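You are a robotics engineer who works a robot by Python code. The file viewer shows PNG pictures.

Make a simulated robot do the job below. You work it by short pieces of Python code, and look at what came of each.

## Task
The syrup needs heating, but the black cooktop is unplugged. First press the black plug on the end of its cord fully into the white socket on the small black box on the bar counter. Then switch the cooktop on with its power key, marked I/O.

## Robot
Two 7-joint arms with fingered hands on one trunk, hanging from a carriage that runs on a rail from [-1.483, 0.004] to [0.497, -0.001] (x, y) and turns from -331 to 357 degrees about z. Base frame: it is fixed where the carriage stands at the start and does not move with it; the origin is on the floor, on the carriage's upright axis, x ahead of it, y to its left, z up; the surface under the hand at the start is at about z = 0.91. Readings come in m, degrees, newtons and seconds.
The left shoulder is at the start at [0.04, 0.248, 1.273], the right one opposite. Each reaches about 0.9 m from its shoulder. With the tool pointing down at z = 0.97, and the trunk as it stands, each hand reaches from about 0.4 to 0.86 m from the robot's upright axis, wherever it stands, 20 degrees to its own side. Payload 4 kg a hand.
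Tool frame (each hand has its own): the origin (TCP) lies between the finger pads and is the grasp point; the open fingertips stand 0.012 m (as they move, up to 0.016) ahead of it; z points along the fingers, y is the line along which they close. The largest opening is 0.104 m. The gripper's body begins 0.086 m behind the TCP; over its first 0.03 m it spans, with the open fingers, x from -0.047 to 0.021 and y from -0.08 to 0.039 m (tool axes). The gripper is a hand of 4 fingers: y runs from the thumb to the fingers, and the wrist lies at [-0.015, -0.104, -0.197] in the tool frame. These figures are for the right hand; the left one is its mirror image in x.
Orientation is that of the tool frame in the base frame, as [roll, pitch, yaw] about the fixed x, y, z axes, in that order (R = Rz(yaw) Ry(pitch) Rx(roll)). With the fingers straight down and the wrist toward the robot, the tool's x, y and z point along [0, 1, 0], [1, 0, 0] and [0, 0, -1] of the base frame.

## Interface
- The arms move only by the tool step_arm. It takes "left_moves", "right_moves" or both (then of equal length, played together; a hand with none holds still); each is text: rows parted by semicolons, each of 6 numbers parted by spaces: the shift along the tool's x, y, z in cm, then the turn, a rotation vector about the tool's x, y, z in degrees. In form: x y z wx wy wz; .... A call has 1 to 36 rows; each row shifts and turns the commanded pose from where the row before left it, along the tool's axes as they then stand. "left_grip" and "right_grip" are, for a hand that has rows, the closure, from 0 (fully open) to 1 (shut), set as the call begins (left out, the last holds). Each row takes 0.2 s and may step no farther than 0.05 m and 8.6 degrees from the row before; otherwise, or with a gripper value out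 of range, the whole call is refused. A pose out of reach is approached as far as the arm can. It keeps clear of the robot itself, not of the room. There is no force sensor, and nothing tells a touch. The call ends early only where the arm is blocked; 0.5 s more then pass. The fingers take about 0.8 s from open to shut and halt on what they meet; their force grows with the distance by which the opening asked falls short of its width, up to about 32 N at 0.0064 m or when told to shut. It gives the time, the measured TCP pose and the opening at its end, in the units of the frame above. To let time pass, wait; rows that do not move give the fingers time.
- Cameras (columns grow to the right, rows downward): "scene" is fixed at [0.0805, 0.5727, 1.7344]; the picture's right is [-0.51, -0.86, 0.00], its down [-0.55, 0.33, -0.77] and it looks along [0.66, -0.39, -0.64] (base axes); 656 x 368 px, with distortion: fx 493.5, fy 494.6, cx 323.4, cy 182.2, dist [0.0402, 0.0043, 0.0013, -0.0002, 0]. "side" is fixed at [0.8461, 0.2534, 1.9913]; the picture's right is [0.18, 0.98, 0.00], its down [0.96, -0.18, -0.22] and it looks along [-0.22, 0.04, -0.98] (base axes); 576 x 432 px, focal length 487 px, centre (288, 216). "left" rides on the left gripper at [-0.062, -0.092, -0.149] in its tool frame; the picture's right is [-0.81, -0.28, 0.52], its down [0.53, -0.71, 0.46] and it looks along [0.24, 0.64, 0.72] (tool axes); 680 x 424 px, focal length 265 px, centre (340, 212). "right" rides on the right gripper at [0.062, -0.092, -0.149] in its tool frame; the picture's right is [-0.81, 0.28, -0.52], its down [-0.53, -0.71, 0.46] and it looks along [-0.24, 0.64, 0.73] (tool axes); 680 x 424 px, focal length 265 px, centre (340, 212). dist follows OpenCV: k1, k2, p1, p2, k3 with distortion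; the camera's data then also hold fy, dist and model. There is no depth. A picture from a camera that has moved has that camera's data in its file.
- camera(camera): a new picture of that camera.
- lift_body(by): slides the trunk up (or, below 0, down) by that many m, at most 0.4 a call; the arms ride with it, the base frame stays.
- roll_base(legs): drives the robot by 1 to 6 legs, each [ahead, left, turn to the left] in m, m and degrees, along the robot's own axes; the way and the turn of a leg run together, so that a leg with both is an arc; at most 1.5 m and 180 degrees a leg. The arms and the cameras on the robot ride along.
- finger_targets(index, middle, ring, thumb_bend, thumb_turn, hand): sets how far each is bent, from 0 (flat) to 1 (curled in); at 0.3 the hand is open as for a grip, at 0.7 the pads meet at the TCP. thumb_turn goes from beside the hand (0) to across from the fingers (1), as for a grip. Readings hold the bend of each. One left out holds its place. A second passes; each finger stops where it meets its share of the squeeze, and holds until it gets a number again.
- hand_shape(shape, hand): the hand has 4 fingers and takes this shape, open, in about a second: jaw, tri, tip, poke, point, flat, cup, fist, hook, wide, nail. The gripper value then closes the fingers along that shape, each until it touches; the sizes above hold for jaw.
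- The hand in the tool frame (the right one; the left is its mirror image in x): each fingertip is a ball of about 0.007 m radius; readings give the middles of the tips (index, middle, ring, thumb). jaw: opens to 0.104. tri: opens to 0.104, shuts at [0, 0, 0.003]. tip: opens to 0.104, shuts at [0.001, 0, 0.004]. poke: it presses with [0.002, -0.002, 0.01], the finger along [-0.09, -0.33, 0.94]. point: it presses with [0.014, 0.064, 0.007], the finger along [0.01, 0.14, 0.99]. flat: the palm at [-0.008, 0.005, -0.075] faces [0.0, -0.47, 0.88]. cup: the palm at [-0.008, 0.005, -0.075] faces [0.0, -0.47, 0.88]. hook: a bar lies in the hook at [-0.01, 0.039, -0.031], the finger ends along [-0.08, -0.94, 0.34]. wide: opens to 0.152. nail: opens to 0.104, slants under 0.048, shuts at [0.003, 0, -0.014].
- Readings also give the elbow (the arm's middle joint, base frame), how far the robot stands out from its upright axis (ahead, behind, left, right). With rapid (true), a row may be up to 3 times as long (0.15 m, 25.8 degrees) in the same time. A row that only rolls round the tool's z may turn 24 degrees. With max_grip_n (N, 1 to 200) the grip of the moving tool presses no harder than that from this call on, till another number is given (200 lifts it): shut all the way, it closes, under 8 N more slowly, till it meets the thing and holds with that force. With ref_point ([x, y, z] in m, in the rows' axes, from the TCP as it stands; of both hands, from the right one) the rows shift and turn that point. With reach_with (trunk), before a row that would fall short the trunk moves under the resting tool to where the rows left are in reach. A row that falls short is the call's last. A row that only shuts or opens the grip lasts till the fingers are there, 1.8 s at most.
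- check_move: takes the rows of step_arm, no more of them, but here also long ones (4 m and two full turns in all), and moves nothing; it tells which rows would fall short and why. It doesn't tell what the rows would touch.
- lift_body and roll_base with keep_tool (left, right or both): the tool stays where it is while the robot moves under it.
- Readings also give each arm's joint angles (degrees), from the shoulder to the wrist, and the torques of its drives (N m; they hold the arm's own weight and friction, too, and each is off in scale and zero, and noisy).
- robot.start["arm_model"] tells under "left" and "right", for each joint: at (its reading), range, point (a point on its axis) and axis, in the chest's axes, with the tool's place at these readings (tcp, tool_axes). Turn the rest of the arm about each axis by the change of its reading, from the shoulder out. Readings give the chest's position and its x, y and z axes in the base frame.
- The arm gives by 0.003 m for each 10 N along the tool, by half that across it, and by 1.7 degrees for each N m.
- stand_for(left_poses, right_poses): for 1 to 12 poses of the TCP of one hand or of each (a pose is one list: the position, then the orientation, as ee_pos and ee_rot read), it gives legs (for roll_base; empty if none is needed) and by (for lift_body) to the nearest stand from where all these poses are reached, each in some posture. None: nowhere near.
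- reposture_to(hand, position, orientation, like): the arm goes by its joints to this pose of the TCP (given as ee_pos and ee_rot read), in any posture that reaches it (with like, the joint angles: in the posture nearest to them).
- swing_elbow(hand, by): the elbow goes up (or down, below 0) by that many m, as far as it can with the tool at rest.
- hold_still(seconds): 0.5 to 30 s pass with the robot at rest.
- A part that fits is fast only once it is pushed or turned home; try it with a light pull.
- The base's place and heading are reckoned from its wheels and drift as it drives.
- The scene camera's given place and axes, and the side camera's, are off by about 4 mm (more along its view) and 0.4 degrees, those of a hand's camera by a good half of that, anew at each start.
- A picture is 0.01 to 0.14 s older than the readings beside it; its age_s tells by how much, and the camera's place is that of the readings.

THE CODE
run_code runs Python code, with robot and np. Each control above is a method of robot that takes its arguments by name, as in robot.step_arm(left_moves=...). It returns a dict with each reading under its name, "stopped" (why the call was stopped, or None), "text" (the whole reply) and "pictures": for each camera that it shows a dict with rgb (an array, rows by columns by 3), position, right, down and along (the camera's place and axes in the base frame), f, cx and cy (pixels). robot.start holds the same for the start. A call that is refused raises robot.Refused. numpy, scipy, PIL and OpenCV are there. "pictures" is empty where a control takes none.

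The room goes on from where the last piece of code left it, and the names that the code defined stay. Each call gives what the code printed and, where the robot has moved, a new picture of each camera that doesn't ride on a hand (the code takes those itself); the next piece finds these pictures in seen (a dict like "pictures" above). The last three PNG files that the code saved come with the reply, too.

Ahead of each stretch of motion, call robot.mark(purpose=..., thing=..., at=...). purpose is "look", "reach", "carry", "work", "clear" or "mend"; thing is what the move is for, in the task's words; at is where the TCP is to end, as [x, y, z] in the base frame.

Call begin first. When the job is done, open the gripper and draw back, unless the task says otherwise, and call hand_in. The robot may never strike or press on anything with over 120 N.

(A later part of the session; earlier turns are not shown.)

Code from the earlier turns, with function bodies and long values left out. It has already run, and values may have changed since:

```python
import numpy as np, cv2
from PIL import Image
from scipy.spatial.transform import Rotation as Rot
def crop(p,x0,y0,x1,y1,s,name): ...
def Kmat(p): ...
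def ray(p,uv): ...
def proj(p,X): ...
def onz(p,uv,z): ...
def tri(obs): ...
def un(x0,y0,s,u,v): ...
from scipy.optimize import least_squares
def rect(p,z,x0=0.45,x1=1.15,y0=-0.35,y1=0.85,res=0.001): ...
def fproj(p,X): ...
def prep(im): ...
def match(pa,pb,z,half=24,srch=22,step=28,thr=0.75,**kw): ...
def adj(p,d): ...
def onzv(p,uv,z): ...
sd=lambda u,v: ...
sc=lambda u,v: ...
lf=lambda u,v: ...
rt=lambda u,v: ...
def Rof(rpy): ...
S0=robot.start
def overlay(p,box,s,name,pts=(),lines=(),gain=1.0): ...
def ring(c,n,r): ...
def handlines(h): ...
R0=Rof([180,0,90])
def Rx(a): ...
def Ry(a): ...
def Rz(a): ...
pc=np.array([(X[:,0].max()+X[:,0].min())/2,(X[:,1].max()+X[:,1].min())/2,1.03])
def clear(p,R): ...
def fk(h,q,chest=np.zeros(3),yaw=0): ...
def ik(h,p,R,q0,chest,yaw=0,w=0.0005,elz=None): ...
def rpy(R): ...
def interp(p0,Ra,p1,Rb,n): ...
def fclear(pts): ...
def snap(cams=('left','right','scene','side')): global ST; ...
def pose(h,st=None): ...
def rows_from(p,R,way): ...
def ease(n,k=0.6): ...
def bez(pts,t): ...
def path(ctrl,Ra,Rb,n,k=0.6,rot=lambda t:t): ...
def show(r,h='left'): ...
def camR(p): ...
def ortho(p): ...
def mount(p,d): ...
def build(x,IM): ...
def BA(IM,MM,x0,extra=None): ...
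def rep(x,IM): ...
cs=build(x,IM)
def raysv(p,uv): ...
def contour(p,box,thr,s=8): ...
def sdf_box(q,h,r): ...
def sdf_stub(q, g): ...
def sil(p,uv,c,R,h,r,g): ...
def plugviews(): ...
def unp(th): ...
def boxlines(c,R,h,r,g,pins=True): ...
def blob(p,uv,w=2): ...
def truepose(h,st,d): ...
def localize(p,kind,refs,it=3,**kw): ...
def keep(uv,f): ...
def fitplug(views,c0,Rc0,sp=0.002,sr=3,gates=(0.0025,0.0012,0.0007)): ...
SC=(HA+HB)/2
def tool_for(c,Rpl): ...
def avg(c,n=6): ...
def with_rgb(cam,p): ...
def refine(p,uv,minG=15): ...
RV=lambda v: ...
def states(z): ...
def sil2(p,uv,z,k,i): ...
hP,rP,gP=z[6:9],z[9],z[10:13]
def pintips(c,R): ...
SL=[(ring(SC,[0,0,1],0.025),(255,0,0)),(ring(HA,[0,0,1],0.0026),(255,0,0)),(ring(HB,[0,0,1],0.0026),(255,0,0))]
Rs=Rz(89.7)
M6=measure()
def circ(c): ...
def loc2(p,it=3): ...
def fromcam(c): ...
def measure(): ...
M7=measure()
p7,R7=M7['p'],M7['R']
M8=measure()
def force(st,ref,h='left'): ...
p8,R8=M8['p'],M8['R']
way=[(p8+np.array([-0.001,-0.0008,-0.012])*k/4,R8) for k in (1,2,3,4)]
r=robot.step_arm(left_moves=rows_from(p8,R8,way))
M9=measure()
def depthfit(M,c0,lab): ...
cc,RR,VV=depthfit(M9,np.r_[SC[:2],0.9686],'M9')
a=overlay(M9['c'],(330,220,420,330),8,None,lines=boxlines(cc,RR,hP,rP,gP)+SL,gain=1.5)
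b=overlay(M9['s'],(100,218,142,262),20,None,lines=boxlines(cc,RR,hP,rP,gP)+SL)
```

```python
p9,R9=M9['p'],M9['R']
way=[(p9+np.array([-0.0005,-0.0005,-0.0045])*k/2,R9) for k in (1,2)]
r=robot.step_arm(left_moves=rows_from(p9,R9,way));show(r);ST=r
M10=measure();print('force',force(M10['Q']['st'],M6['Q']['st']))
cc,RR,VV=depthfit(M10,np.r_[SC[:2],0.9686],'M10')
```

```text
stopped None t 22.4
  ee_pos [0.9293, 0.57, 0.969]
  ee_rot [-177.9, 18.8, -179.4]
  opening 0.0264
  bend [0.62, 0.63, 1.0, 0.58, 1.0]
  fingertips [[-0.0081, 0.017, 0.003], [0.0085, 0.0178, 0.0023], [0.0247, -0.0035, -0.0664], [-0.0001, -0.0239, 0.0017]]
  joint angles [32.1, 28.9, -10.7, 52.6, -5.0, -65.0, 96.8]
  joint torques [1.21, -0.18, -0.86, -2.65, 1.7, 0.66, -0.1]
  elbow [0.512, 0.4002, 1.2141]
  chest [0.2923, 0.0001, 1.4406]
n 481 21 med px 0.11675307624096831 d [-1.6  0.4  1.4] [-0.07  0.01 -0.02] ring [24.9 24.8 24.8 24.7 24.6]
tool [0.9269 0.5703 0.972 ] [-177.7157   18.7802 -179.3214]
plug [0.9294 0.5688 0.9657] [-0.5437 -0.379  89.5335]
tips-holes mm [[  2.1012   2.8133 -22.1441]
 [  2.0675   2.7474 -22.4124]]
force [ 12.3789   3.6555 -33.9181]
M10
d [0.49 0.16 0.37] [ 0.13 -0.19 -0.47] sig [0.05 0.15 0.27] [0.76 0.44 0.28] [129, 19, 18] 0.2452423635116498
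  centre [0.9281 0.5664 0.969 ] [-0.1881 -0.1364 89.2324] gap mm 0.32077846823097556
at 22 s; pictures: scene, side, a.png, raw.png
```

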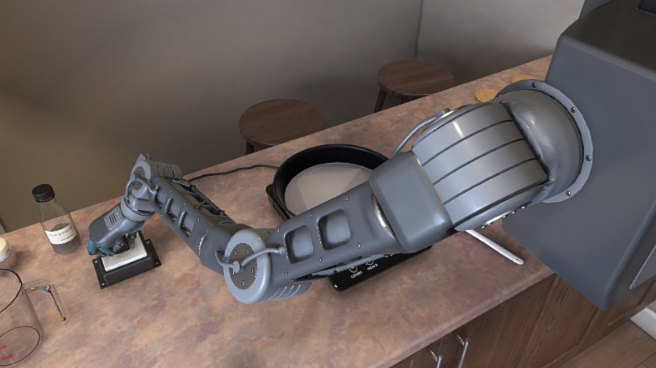

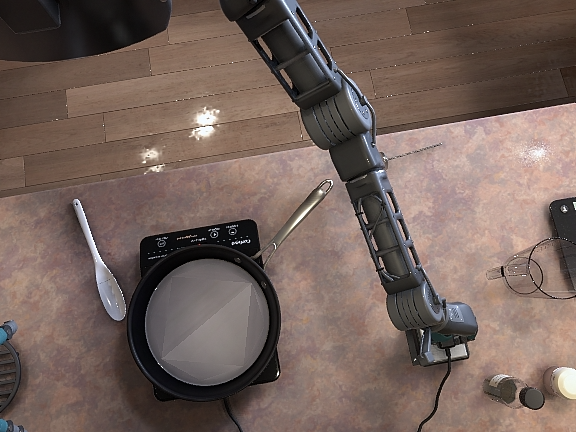

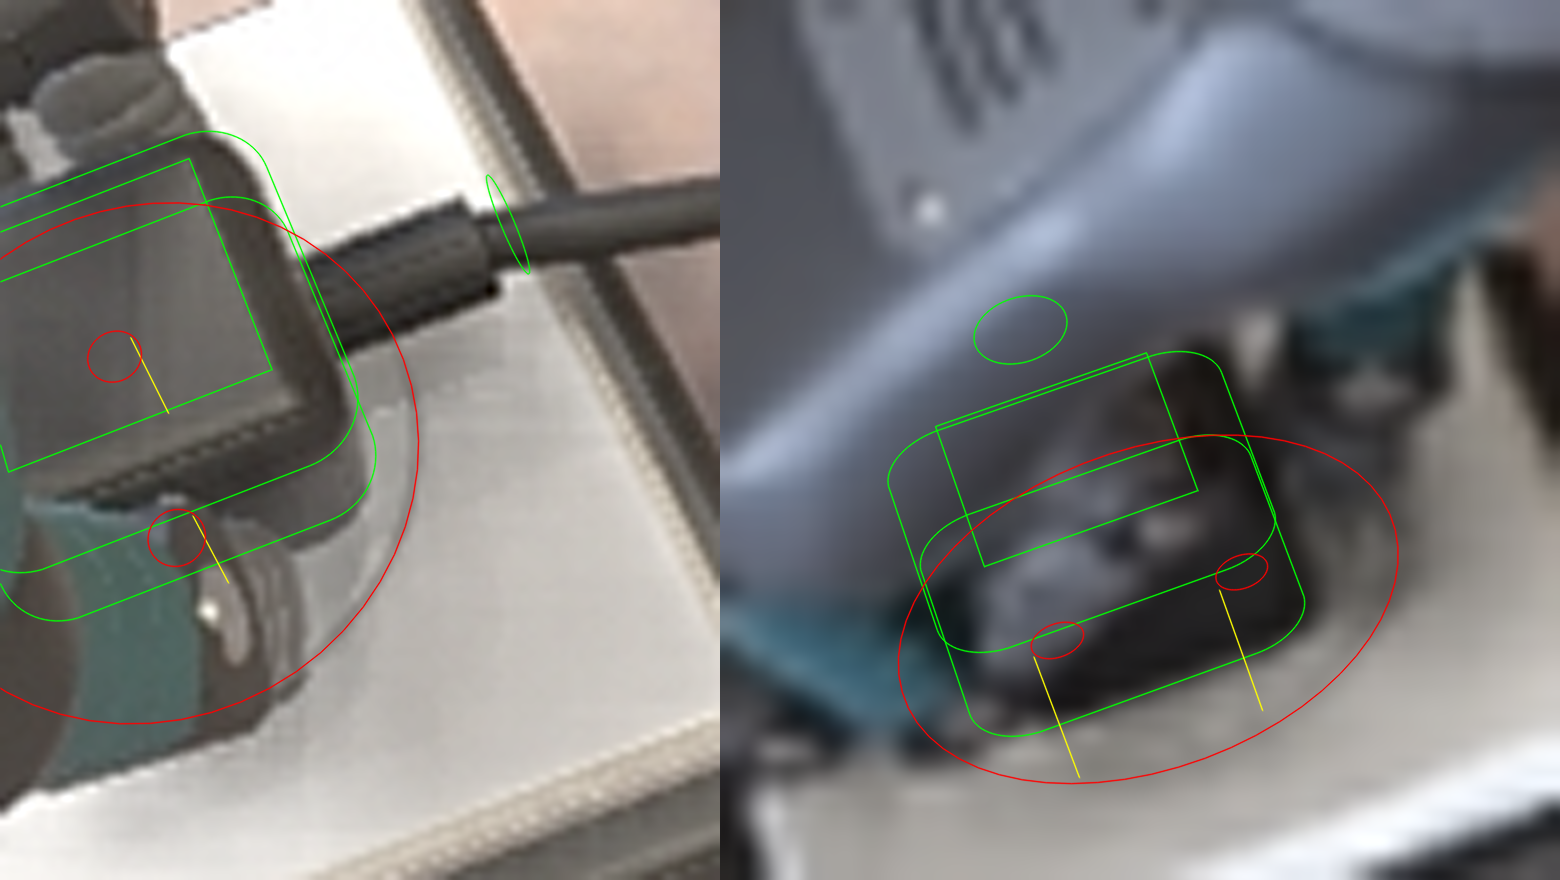

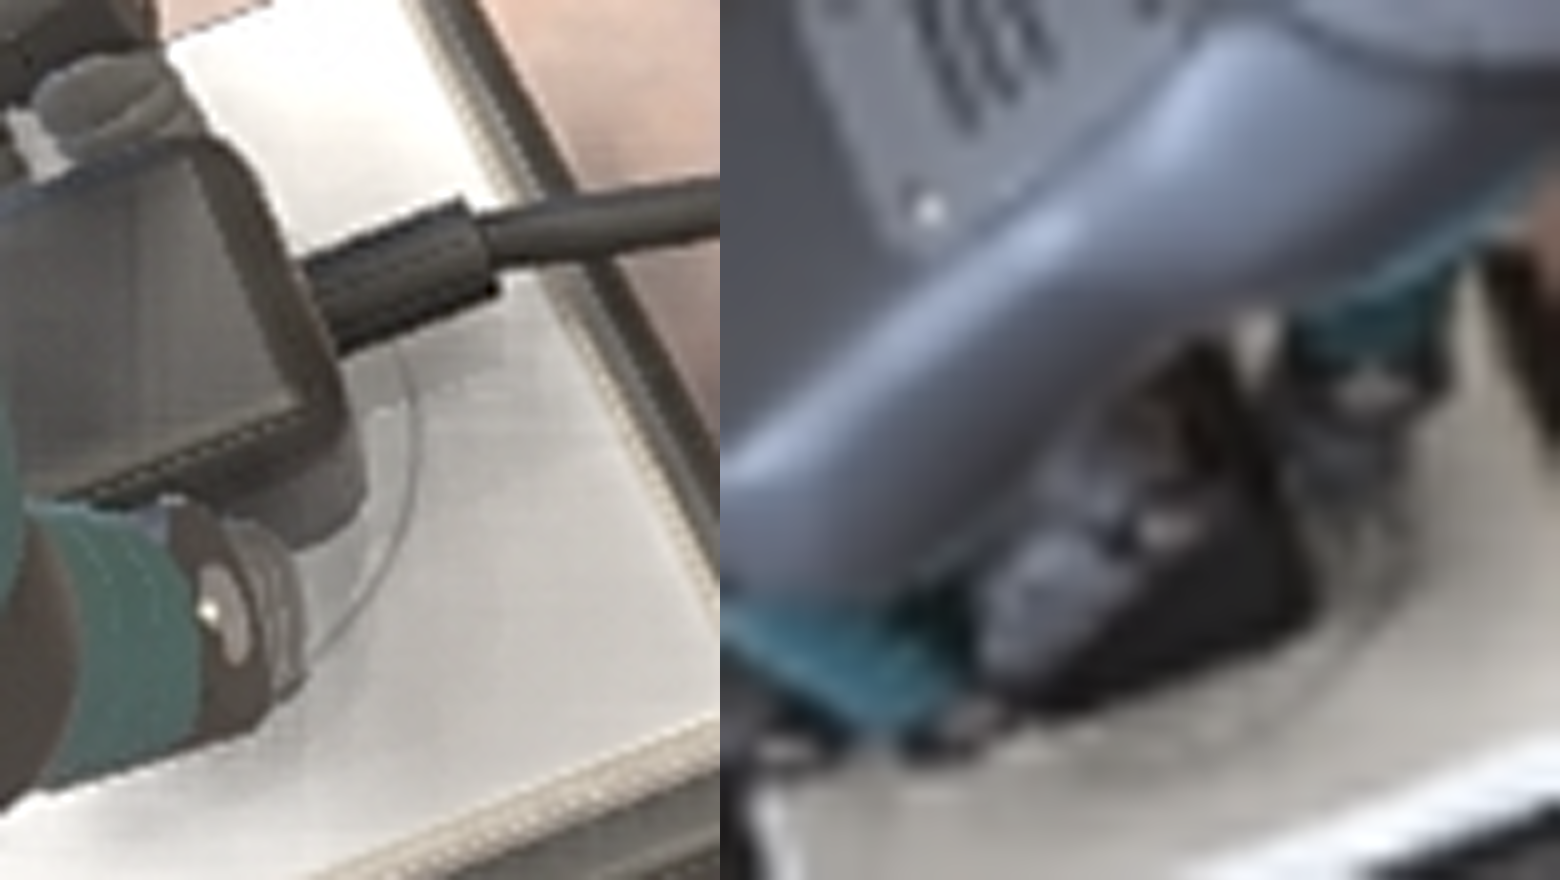

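```python
p10,R10=M10['p'],M10['R']
pe=np.array([0.80,0.53,1.17])
robot.mark(purpose="clear",thing="black plug",at=[float(v) for v in pe])
way=[(p10+np.array([0.001,0.001,0.0165])*k/2,R10) for k in (1,2)]
r=robot.step_arm(left_moves=rows_from(p10,R10,way));print(r['left_ee_pos'],force(r,M6['Q']['st']))
r=robot.step_arm(left_moves="0 0 0 0 0 0",left_grip=0.35);print(r['left_ee_pos'],r['left_opening'])
p,R=pose('left',r)
assert r['left_opening']>0.05
way=path([p,p+[-0.005,0,0.11],pe],R,Rz(-25)@R,9,k=0.7,rot=lambda t:np.clip((t-0.3)/0.7,0,1))
r=robot.step_arm(left_moves=rows_from(p,R,way),left_grip=0.1);show(r);ST=r
Q11=snap()
crop(Q11['left'],0,0,680,424,2,'a.png');crop(avg('scene'),70,200,190,300,9,'b.png');crop(Q11['side'],130,205,280,275,9,'c.png')
```

```text
[0.928, 0.5692, 0.9708] [ 4.082  -1.0929 -6.2578]
[0.926, 0.5689, 0.9678] 0.0714
stopped None t 27.0
  ee_pos [0.8006, 0.5291, 1.1692]
  ee_rot [-177.5, 18.4, 155.7]
  opening 0.0944
  bend [0.34, 0.34, 0.95, 0.33, 0.98]
  fingertips [[-0.0088, 0.0537, 0.0038], [0.0077, 0.0537, 0.0034], [0.0251, -0.0074, -0.0563], [-0.0003, -0.0556, 0.003]]
  joint angles [-0.4, 48.6, 13.9, 111.6, 24.7, -86.8, 74.4]
  joint torques [8.44, 12.57, 6.25, 4.6, -0.58, 0.56, 0.06]
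  elbow [0.3599, 0.4947, 1.2292]
  chest [0.2918, -0.0018, 1.4403]
at 27 s; pictures: scene, side, a.png, b.png, c.png
```

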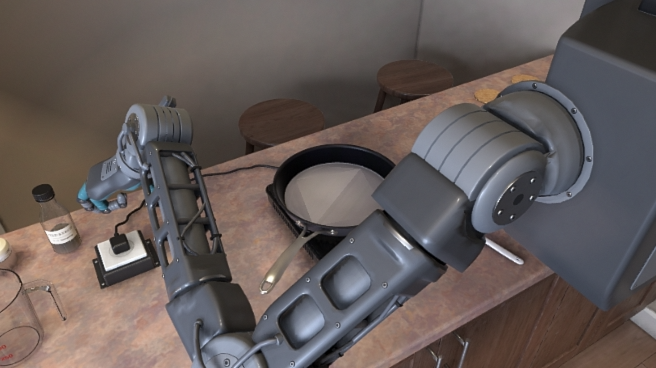

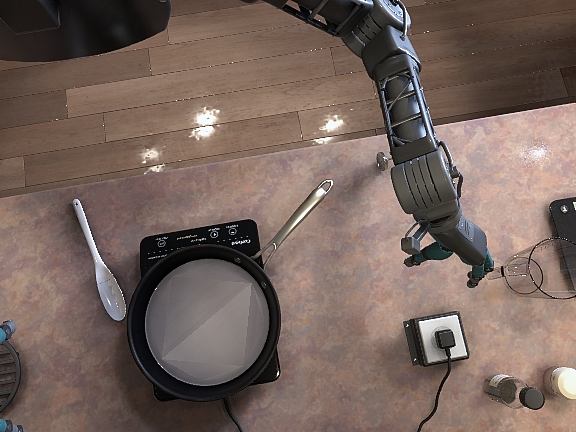

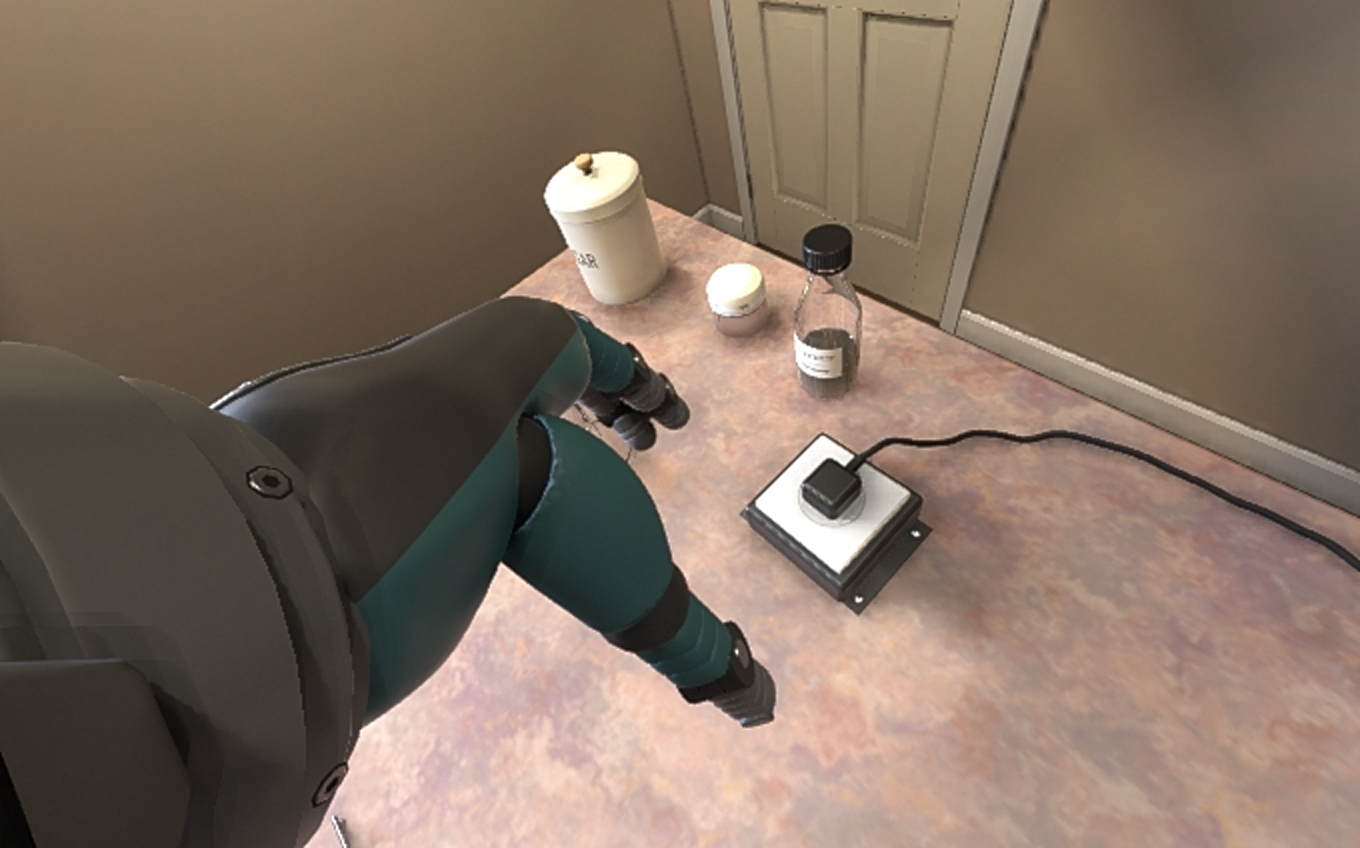

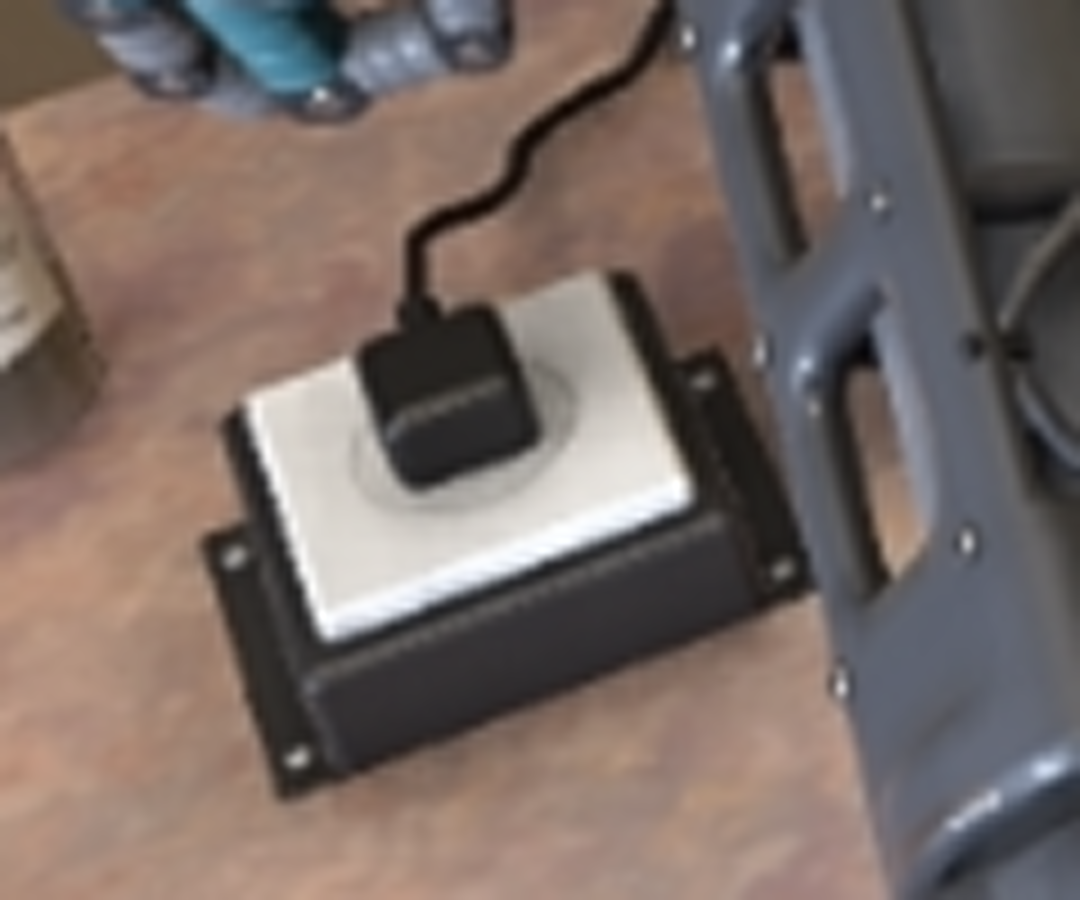

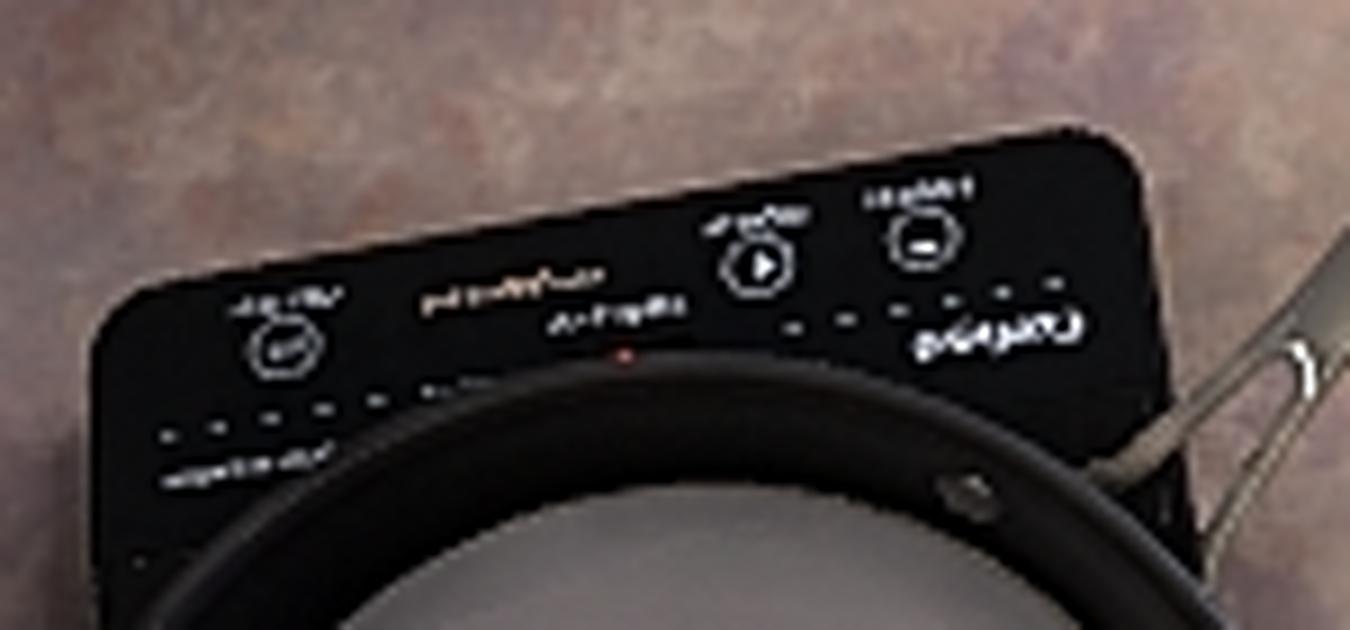

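```python
def plugcheck(Q,hand=True):
    c0=np.r_[SC[:2],0.9686];vs=[]
    cams=[(with_rgb(cs[0],avg('scene',3)),14,0.35),(with_rgb(cs[1],Q['side']),14,0.45)]
    if hand: cams.append((loc2(Q['left']),24,0.2))
    for c,w,sg in cams:
        u=fproj(c,c0)[0].astype(int);vs.append((c,refine(c,contour(c,(u[0]-w,u[1]-w,u[0]+w,u[1]+w),110)),sg))
    (cc,RR),VV=fitplug(vs,c0,Rs,sp=0.003,sr=2);print('centre',cc,rpy(RR),'gap mm',(cc[2]-hP[2]-SC[2])*1000)
plugcheck(Q11)
KEY,e=tri([(cs[1],un(130,205,9,284,347)),(cs[0],(413,241)),(cs[2],un(430,20,7,970,322)),(cs[3],un(0,0,2,433,532))]);print(KEY,e)
print(tri([(cs[1],un(130,205,9,757,264)),(cs[2],un(430,20,7,505,627)),(cs[4],un(0,0,2,1276,561))]))
print(tri([(cs[1],un(130,205,9,922,238)),(cs[2],un(430,20,7,355,725)),(cs[4],un(0,0,2,1220,585))]))
print('logo C',tri([(cs[2],un(430,20,7,168,722)),(cs[4],un(0,0,2,1148,570)),(cs[6],un(0,0,2,1188,735))]))
print('LOWER L',tri([(cs[2],un(430,20,7,387,767)),(cs[4],un(0,0,2,1233,602)),(cs[1],un(130,205,9,920,193))]))
Rk=Rz(25)@Ry(-16)@R0;print(Rk, Rk@[-0.09,-0.33,0.94])
tipk=np.array([0.002,-0.002,0.01])
pk=KEY-Rk@tipk
p,R=pose('right')
pre=pk+[-0.005,-0.003,0.06]
way=path([p,[0.66,-0.06,1.25],pre+[-0.01,-0.005,0.1],pre],R,Rk,16)
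print(robot.check_move(right_moves=rows_from(p,R,way+[(pk-[0,0,0.006],Rk)]))['text'])
q=np.array(ST['right_joint angles']);ch=np.array(ST['chest position'])
for a,b in way:
    q,e=ik('right',a,b,q,ch);pts=fk('right',q,ch)[2];print(q.round(),round(e,3),pts[3].round(2),pts[5].round(2))
```

```text
n 1150 30 med px 0.0857770925440775 d [-1.1  0.4 -0.1] [ 0.12 -0.19  0.03] ring [24.5 25.1 24.9 24.7 24.3 24.8]
d [ 0.21  0.04 -0.08] [ 1.1  -0.1  -0.22] sig [0.12 0.08 0.22] [0.71 0.52 0.23] [101, 89, 135] 0.3839546157494215
centre [0.9278 0.5662 0.9685] [-0.0963 -1.0986 89.4797] gap mm -0.13895219287662908
[0.627  0.018  0.9534] [array([-0. , -0.1]), array([-0.4, -0.3]), array([0.1, 0.2]), array([0.1, 0.4])]
(array([0.6274, 0.1327, 0.954 ]), [array([0.1, 0.1]), array([-0., -0.]), array([0.2, 0.1])])
(array([0.6279, 0.1727, 0.9537]), [array([0., 0.]), array([-0.,  0.]), array([0.1, 0. ])])
logo C (array([0.6561, 0.2056, 0.9639]), [array([-0.,  0.]), array([-0. , -0.2]), array([0.1, 0.4])])
LOWER L (array([0.6154, 0.1732, 0.9477]), [array([-0.1,  0.1]), array([-0., -0.]), array([-0.1, -0. ])])
[[-0.4226  0.8712  0.2498]
 [ 0.9063  0.4062  0.1165]
 [ 0.      0.2756 -0.9613]] [-0.0146 -0.1061 -0.9945]
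right hand would fall short: row 15, 16, 17 (row 15: joint 3, 5 at its end (1 is at the shoulder); short by 0.015 m and 2.0 degrees; another posture of the arm reaches the last pose; with reach_with the robot looks for a place from which the rows are in reach)
right fingertips at the last pose, as now bent (base frame): [[0.675, 0.045, 0.972], [0.684, 0.03, 0.971], [0.69, 0.014, 0.975], [0.576, -0.008, 0.94]]
[ 123.   31. -102.  104.  -97.   77. -106.] 0.0 [ 0.58 -0.39  1.6 ] [ 0.73 -0.07  1.61]
[ 123.   34. -103.  111. -100.   76. -102.] 0.0 [ 0.58 -0.4   1.59] [ 0.7  -0.07  1.58]
[ 122.   35. -104.  119. -104.   75.  -97.] 0.0 [ 0.57 -0.41  1.58] [ 0.67 -0.08  1.55]
[ 121.   37. -106.  126. -109.   74.  -91.] 0.0 [ 0.57 -0.42  1.58] [ 0.64 -0.08  1.52]
[ 119.   36. -108.  132. -115.   74.  -85.] 0.0 [ 0.58 -0.42  1.57] [ 0.61 -0.08  1.49]
[ 116.   35. -110.  137. -123.   75.  -78.] 0.0 [ 0.59 -0.41  1.55] [ 0.58 -0.08  1.45]
[ 112.   32. -113.  140. -131.   76.  -72.] 0.0 [ 0.6  -0.4   1.54] [ 0.56 -0.07  1.41]
[ 108.   29. -117.  142. -140.   78.  -67.] 0.0 [ 0.62 -0.38  1.52] [ 0.54 -0.07  1.38]
[ 104.   25. -121.  142. -148.   80.  -63.] 0.0 [ 0.63 -0.36  1.5 ] [ 0.52 -0.07  1.34]
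[ 100.   22. -125.  141. -156.   82.  -61.] 0.0 [ 0.64 -0.35  1.47] [ 0.51 -0.06  1.31]
[  96.   19. -128.  139. -162.   83.  -59.] 0.0 [ 0.65 -0.33  1.45] [ 0.5  -0.06  1.28]
[ 103.    7. -137.  136. -163.   80.  -45.] 0.0 [ 0.65 -0.27  1.49] [ 0.49 -0.06  1.25]
[ 108.   -6. -144.  134. -163.   77.  -31.] 0.0 [ 0.64 -0.2   1.52] [ 0.49 -0.06  1.23]
[ 107.  -10. -146.  131. -163.   77.  -30.] 0.049 [ 0.64 -0.18  1.51] [ 0.49 -0.06  1.21]
[ 104.  -10. -146.  129. -163.   78.  -32.] 0.11 [ 0.65 -0.18  1.49] [ 0.49 -0.05  1.2 ]
[ 102.  -10. -146.  128. -163.   78.  -34.] 0.157 [ 0.65 -0.18  1.48] [ 0.49 -0.05  1.19]
at 27 s; pictures: scene, side
```

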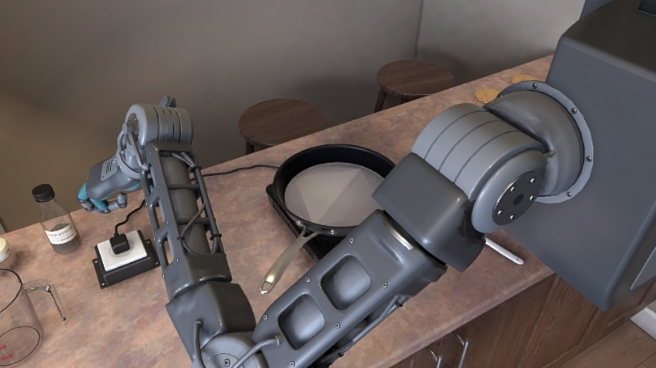

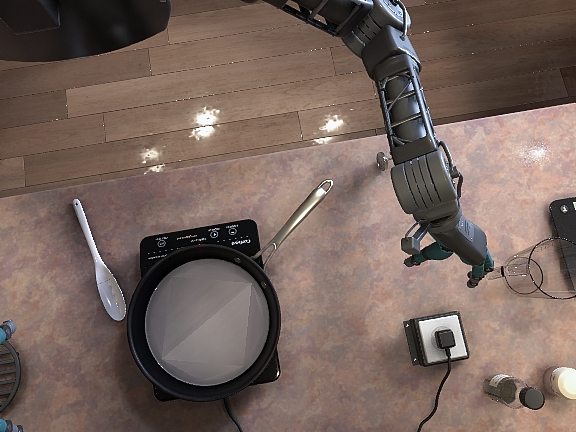

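```python
nrm=np.array([-np.sin(np.radians(21)),0,np.cos(np.radians(21))])
p,R=pose('right');q0=np.array(ST['right_joint angles'])
for yaw,pit in [(25,16),(45,16),(60,16),(45,0),(20,0),(0,16),(70,25)]:
    Rk=Rz(yaw)@Ry(-pit)@R0;pk=KEY-Rk@tipk;pre=pk+0.06*nrm
    way=path([p,[0.72,-0.08,1.22],pre+[0,-0.005,0.1],pre],R,Rk,16)
    print(yaw,pit,robot.check_move(right_moves=rows_from(p,R,way+[(pk-0.008*nrm,Rk)]))['text'].split('\n')[0][:110])
    q=q0
    for a,b in way+[(pk,Rk)]: q,e=ik('right',a,b,q,ch)
    pts=fk('right',q,ch)[2];print('   own',q.round(),round(e,3),pts[3].round(2),pts[5].round(2))
Rk=Rz(30)@Ry(-20)@R0;pk=KEY-Rk@tipk
for elz in (1.15,1.2,1.25,1.3,1.35,1.4):
    for qs in ([0,40,-30,110,-40,50,-30],[0,40,-30,110,40,-50,30],[40,40,-60,110,-100,50,-60]):
        q,e=ik('right',pk,Rk,qs,ch,elz=elz);pts=fk('right',q,ch)[2];print(elz,q.round(),round(e,3),pts[3].round(2))
```

```text
25 16 right hand would fall short: row 15, 16, 17 (row 15: joint 3, 5 at its end (1 is at the shoulder); short by 0.
   own [  91.   -8. -146.  117. -163.   77.  -41.] 0.309 [ 0.65 -0.19  1.42] [ 0.5  -0.02  1.15]
45 16 right hand would fall short: row 11, 12, 13, 14, 15, 16, 17 (row 11: joint 5 at its end (1 is at the shoulder)
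   own [  97.   -7. -146.  117. -163.   60.  -55.] 0.633 [ 0.65 -0.19  1.46] [ 0.53 -0.03  1.17]
60 16 right hand would fall short: row 11, 12, 13 (row 11: joint 5 at its end (1 is at the shoulder); short by 0.026
   own [  12.   39.  -64.  116. -159.   33. -171.] 0.0 [ 0.4  -0.43  1.18] [ 0.56 -0.13  1.12]
45 0 right hand would fall short: row 17 (row 17: joint 5 at its end (1 is at the shoulder); short by 0.043 m and 0
   own [  57.   33. -106.  116. -163.   54. -118.] 0.066 [ 0.57 -0.4   1.27] [ 0.57 -0.06  1.16]
20 0 every row is in reach
   own [  81.   12. -133.  116. -162.   68.  -62.] 0.0 [ 0.65 -0.29  1.37] [ 0.54 -0.03  1.16]
0 16 every row is in reach
   own [  78.   -4. -140.  113. -161.   95.  -35.] 0.0 [ 0.64 -0.21  1.35] [0.47 0.   1.12]
70 25 every row is in reach
   own [  31.   46.  -85.  111. -154.   10. -168.] 0.0 [ 0.46 -0.46  1.23] [ 0.58 -0.16  1.1 ]
1.15 [-32.   3. -30. 118. -10. -32.  -4.] 0.0 [ 0.18 -0.25  1.15]
1.15 [ -1.  32. -62. 118. -30. -46.  54.] 0.0 [ 0.34 -0.4   1.15]
1.15 [ -12.   27.  -39.  117. -163.   33. -171.] 0.581 [ 0.29 -0.38  1.14]
1.2 [-42. -21. -18. 118.  13. -33. -51.] 0.0 [ 0.15 -0.12  1.2 ]
1.2 [ 30.  37. -95. 118. -29. -59.  81.] 0.0 [ 0.47 -0.42  1.2 ]
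1.2 [ -12.   27.  -39.  117. -163.   33. -171.] 0.581 [ 0.29 -0.38  1.15]
1.25 [-43. -22. -18. 118.  14. -33. -52.] 0.004 [ 0.15 -0.12  1.2 ]
1.25 [  52.   32. -116.  118.  -25.  -66.   98.] 0.0 [ 0.55 -0.4   1.25]
1.25 [ -12.   28.  -39.  117. -163.   33. -171.] 0.581 [ 0.29 -0.38  1.15]
1.3 [-43. -22. -18. 118.  14. -33. -52.] 0.008 [ 0.15 -0.12  1.2 ]
1.3 [  67.   23. -132.  118.  -20.  -72.  113.] 0.0 [ 0.61 -0.36  1.3 ]
1.3 [ -12.   28.  -39.  117. -163.   33. -171.] 0.581 [ 0.29 -0.38  1.15]
1.35 [-43. -22. -18. 118.  14. -33. -52.] 0.012 [ 0.15 -0.12  1.2 ]
1.35 [  78.   11. -144.  118.  -14.  -77.  128.] 0.0 [ 0.64 -0.29  1.35]
1.35 [ -12.   28.  -39.  117. -163.   33. -171.] 0.581 [ 0.29 -0.38  1.15]
1.4 [-43. -22. -18. 118.  14. -32. -52.] 0.016 [ 0.15 -0.12  1.2 ]
1.4 [  80.    8. -146.  118.  -12.  -77.  131.] 0.006 [ 0.65 -0.28  1.36]
1.4 [ -12.   28.  -39.  117. -163.   33. -171.] 0.582 [ 0.29 -0.38  1.15]
at 27 s; pictures: scene, side
```

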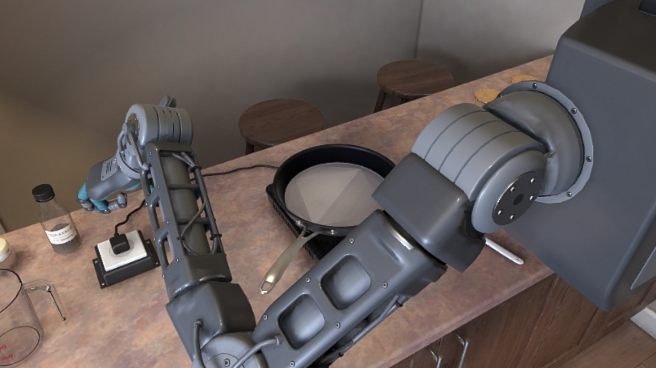

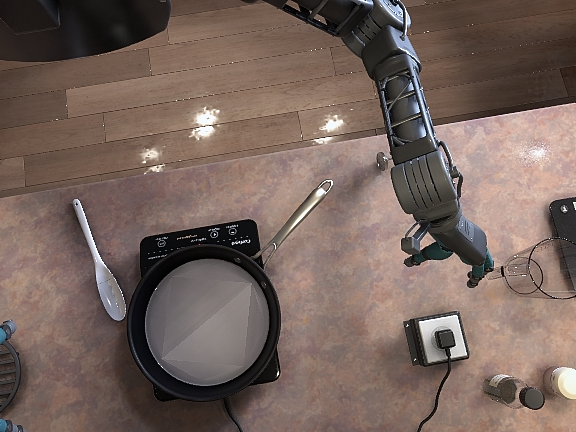

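```python
rg=np.array(S0['arm_model']['right']['range'])
def bestq(pk,Rk,q):
    def f(q):
        a,b,pts,_=fk('right',q,ch);m=np.minimum(q-rg[:,0],rg[:,1]-q)
        return np.r_[(a-pk)*100,Rot.from_matrix(b@Rk.T).as_rotvec()*30,0.05*np.exp(-m/12)]
    s=least_squares(f,q);return s.x
for yaw in (10,0,-10,-20,-30):
    for pit in (6,12,18):
        Rk=Rz(yaw)@Ry(-pit)@R0;pk=KEY-Rk@tipk
        q=bestq(pk,Rk,np.array([78,-4,-140,113,-161,95,-35.]));pts=fk('right',q,ch)[2]
        kn=pk+np.array([[0.02,0.041,-0.05],[0.02,0.041,-0.08],[0,0.041,-0.065],[-0.04,0.041,-0.065]])@Rk.T
        print(yaw,pit,q.round(),np.minimum(q-rg[:,0],rg[:,1]-q).min().round(),pts[3].round(2),pts[5].round(2),'knuckle-rim',(np.linalg.norm(kn[:,:2]-pc[:2],axis=1)-0.148).min().round(3))
```

```text
10 6 [  86.   -0. -141.  116. -159.   77.  -41.] 5.0 [ 0.65 -0.23  1.39] [ 0.51 -0.02  1.15] knuckle-rim 0.006
10 12 [  86.   -6. -145.  116. -162.   83.  -34.] 2.0 [ 0.65 -0.2   1.39] [ 0.49 -0.02  1.13] knuckle-rim 0.013
10 18 [  85.  -10. -148.  115. -164.   89.  -29.] -1.0 [ 0.64 -0.18  1.39] [ 0.47 -0.03  1.12] knuckle-rim 0.02
0 6 [  82.   -0. -137.  114. -154.   84.  -39.] 10.0 [ 0.65 -0.23  1.37] [0.5  0.   1.15] knuckle-rim 0.005
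0 12 [  82.   -5. -140.  113. -157.   89.  -34.] 7.0 [ 0.65 -0.2   1.37] [0.48 0.   1.13] knuckle-rim 0.012
0 18 [  80.   -8. -143.  112. -159.   95.  -30.] 4.0 [ 0.64 -0.18  1.36] [0.47 0.   1.12] knuckle-rim 0.018
-10 6 [  78.   -0. -133.  111. -149.   90.  -36.] 14.0 [ 0.65 -0.23  1.35] [0.5  0.02 1.15] knuckle-rim 0.006
-10 12 [  78.   -4. -136.  110. -152.   96.  -32.] 11.0 [ 0.64 -0.2   1.35] [0.48 0.03 1.13] knuckle-rim 0.011
-10 18 [  76.   -8. -138.  108. -153.  101.  -29.] 9.0 [ 0.64 -0.19  1.34] [0.46 0.03 1.12] knuckle-rim 0.017
-20 6 [  75.   -1. -130.  108. -144.   95.  -32.] 17.0 [ 0.64 -0.22  1.34] [0.51 0.04 1.15] knuckle-rim 0.008
-20 12 [  75.   -5. -132.  106. -146.  100.  -29.] 15.0 [ 0.64 -0.2   1.34] [0.49 0.05 1.13] knuckle-rim 0.013
-20 18 [  74.   -9. -135.  104. -146.  105.  -26.] 10.0 [ 0.63 -0.18  1.33] [0.47 0.06 1.12] knuckle-rim 0.018
-30 6 [  75.   -4. -128.  104. -137.   99.  -26.] 16.0 [ 0.64 -0.21  1.34] [0.51 0.07 1.15] knuckle-rim 0.012
-30 12 [  74.   -8. -131.  102. -137.  103.  -23.] 12.0 [ 0.63 -0.18  1.33] [0.49 0.08 1.13] knuckle-rim 0.015
-30 18 [  73.  -12. -134.   99. -137.  107.  -20.] 8.0 [ 0.62 -0.16  1.33] [0.48 0.08 1.12] knuckle-rim 0.019
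at 27 s; pictures: none, as the robot has not moved
```

```python
Rk=Rz(-4)@Ry(5)@R0
ball=np.array([0.014,0.063,0.0])
pk=KEY+0.007*nrm-Rk@ball
q=bestq(pk,Rk,np.array([78,-4,-140,113,-161,95,-35.]));print(q.round(),fk('right',q,ch)[2][5])
pre=pk+0.04*nrm
p,R=pose('right')
way=path([p,[0.68,-0.04,1.25],pre+[-0.01,0,0.12],pre],R,Rk,16)
txt=robot.check_move(right_moves=rows_from(p,R,way+[(pk-0.008*nrm,Rk)]))['text'];print(txt)
print(np.array([a+b@ball for a,b in way]))
assert txt.startswith('every row')
robot.mark(purpose="reach",thing="power key I/O of the cooktop",at=[float(v) for v in pk])
r=robot.hand_shape(shape='point',hand='right')
r=robot.step_arm(right_moves=rows_from(p,R,way));show(r,'right');ST=r
Q12=snap()
crop(Q12['right'],0,0,680,424,2,'a.png')
```

```text
[  77.    5. -131.  120. -149.   86.  -41.] [ 0.4732 -0.0004  1.171 ]
every row is in reach
right fingertips at the last pose, as now bent (base frame): [[0.621, 0.011, 0.951], [0.62, -0.006, 0.95], [0.619, -0.023, 0.953], [0.504, 0.013, 0.962]]
[[ 0.8972 -0.0405  1.4097]
 [ 0.8752 -0.0382  1.3868]
 [ 0.8485 -0.0349  1.3592]
 [ 0.8184 -0.0305  1.3281]
 [ 0.7865 -0.0252  1.2947]
 [ 0.7542 -0.0192  1.2601]
 [ 0.723  -0.0126  1.2252]
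 [ 0.6942 -0.006   1.1907]
 [ 0.6689  0.0003  1.1573]
 [ 0.648   0.0059  1.1256]
 [ 0.6319  0.0105  1.0961]
 [ 0.6206  0.014   1.0692]
 [ 0.6137  0.0163  1.0454]
 [ 0.6104  0.0176  1.0251]
 [ 0.6096  0.018   1.0089]
 [ 0.6101  0.018   0.9973]]
stopped None t 32.2
  ee_pos [0.5462, 0.0084, 1.0027]
  ee_rot [-175.1, 0.3, 85.9]
  opening 0.0
  bend [0.28, 1.0, 1.0, 0.99, 0.87]
  fingertips [[0.0129, 0.0615, 0.0018], [-0.0096, -0.0067, -0.0564], [-0.0248, -0.0098, -0.0626], [0.0178, 0.0308, -0.027]]
  joint angles [79.4, 5.1, -127.7, 125.8, -145.1, 91.0, -40.5]
  joint torques [10.74, -0.18, 4.12, 4.49, -0.6, 0.12, 0.05]
  elbow [0.6455, -0.2547, 1.3638]
  chest [0.2924, -0.0016, 1.4402]
at 32 s; pictures: scene, side, a.png
```

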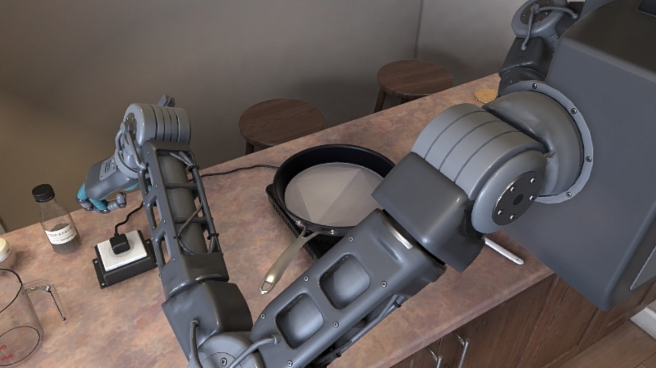

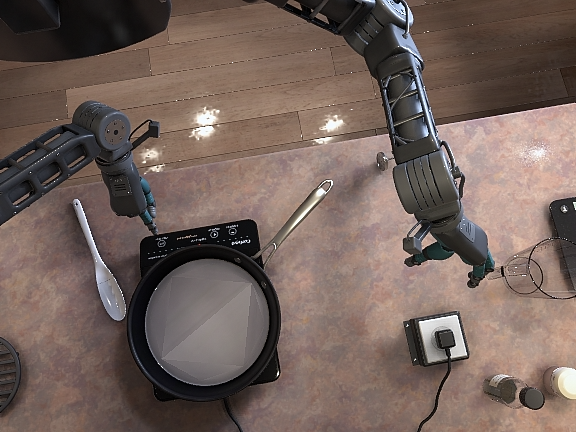

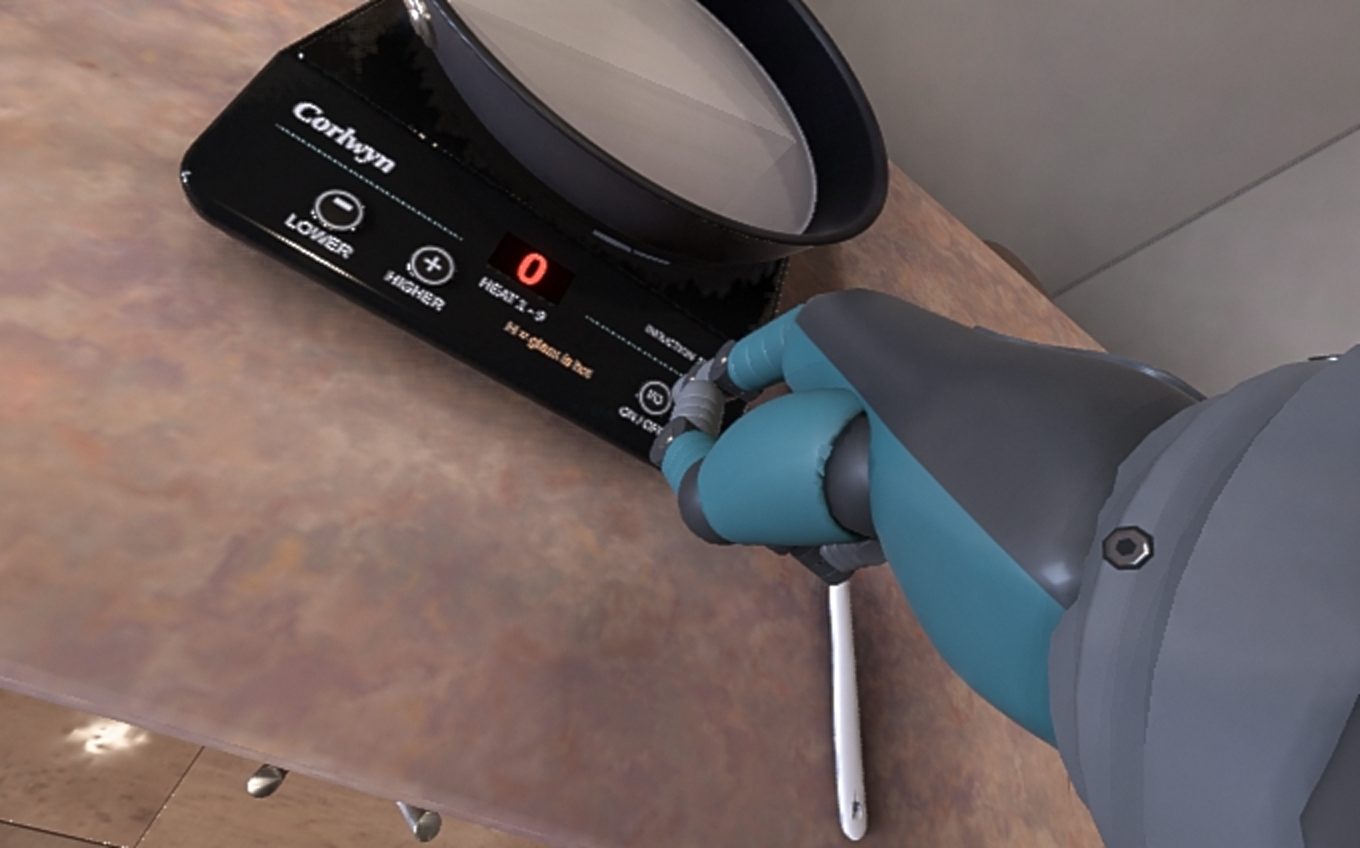

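```python
c12,d12=localize(Q12['right'],'right',[cs[0],cs[1],cs[2],cs[3]],reg=dict(x0=0.45,x1=0.8,y0=-0.25,y1=0.45))
p12,R12=truepose('right',Q12['st'],d12)
ball=np.array(Q12['st']['right_fingertips'][0])
b=p12+R12@ball;print('ball',b)
KEY2,e=tri([(cs[1],un(130,205,9,284,347)),(cs[2],un(430,20,7,970,322)),(cs[3],un(0,0,2,433,532)),(c12,un(0,0,2,655,398))]);print(KEY2,e,'off',(b-KEY2)@nrm,(b-KEY2)-nrm*((b-KEY2)@nrm))
a=overlay(c12,(290,160,380,240),10,None,lines=[(ring(KEY2,nrm,0.009),(0,255,0)),(ring(b,c12['position']-b,0.007),(255,0,0))],gain=1.4)
t=with_rgb(cs[1],Q12['side'])
bb=overlay(t,(130,195,190,275),10,None,lines=[(ring(KEY2,nrm,0.009),(0,255,0)),(ring(b,t['position']-b,0.007),(255,0,0))],gain=1.4)
Image.fromarray(np.hstack([a,bb])).save('a.png')
overlay(c12,(140,80,250,165),12,'b.png',gain=1.8);
```

```text
n 699 med 0.12420754555575166 d [1.1 0.2 0.3] [-0.02 -0.04  0.13]
ball [0.6095 0.0174 0.996 ]
[0.6272 0.0182 0.9538] [array([ 0., -0.]), array([-0.1, -0.1]), array([0.1, 0.1]), array([-0.2, -0.1])] off 0.04575016979305546 [-0.0014 -0.0008 -0.0005]
at 32 s; pictures: a.png, b.png
```

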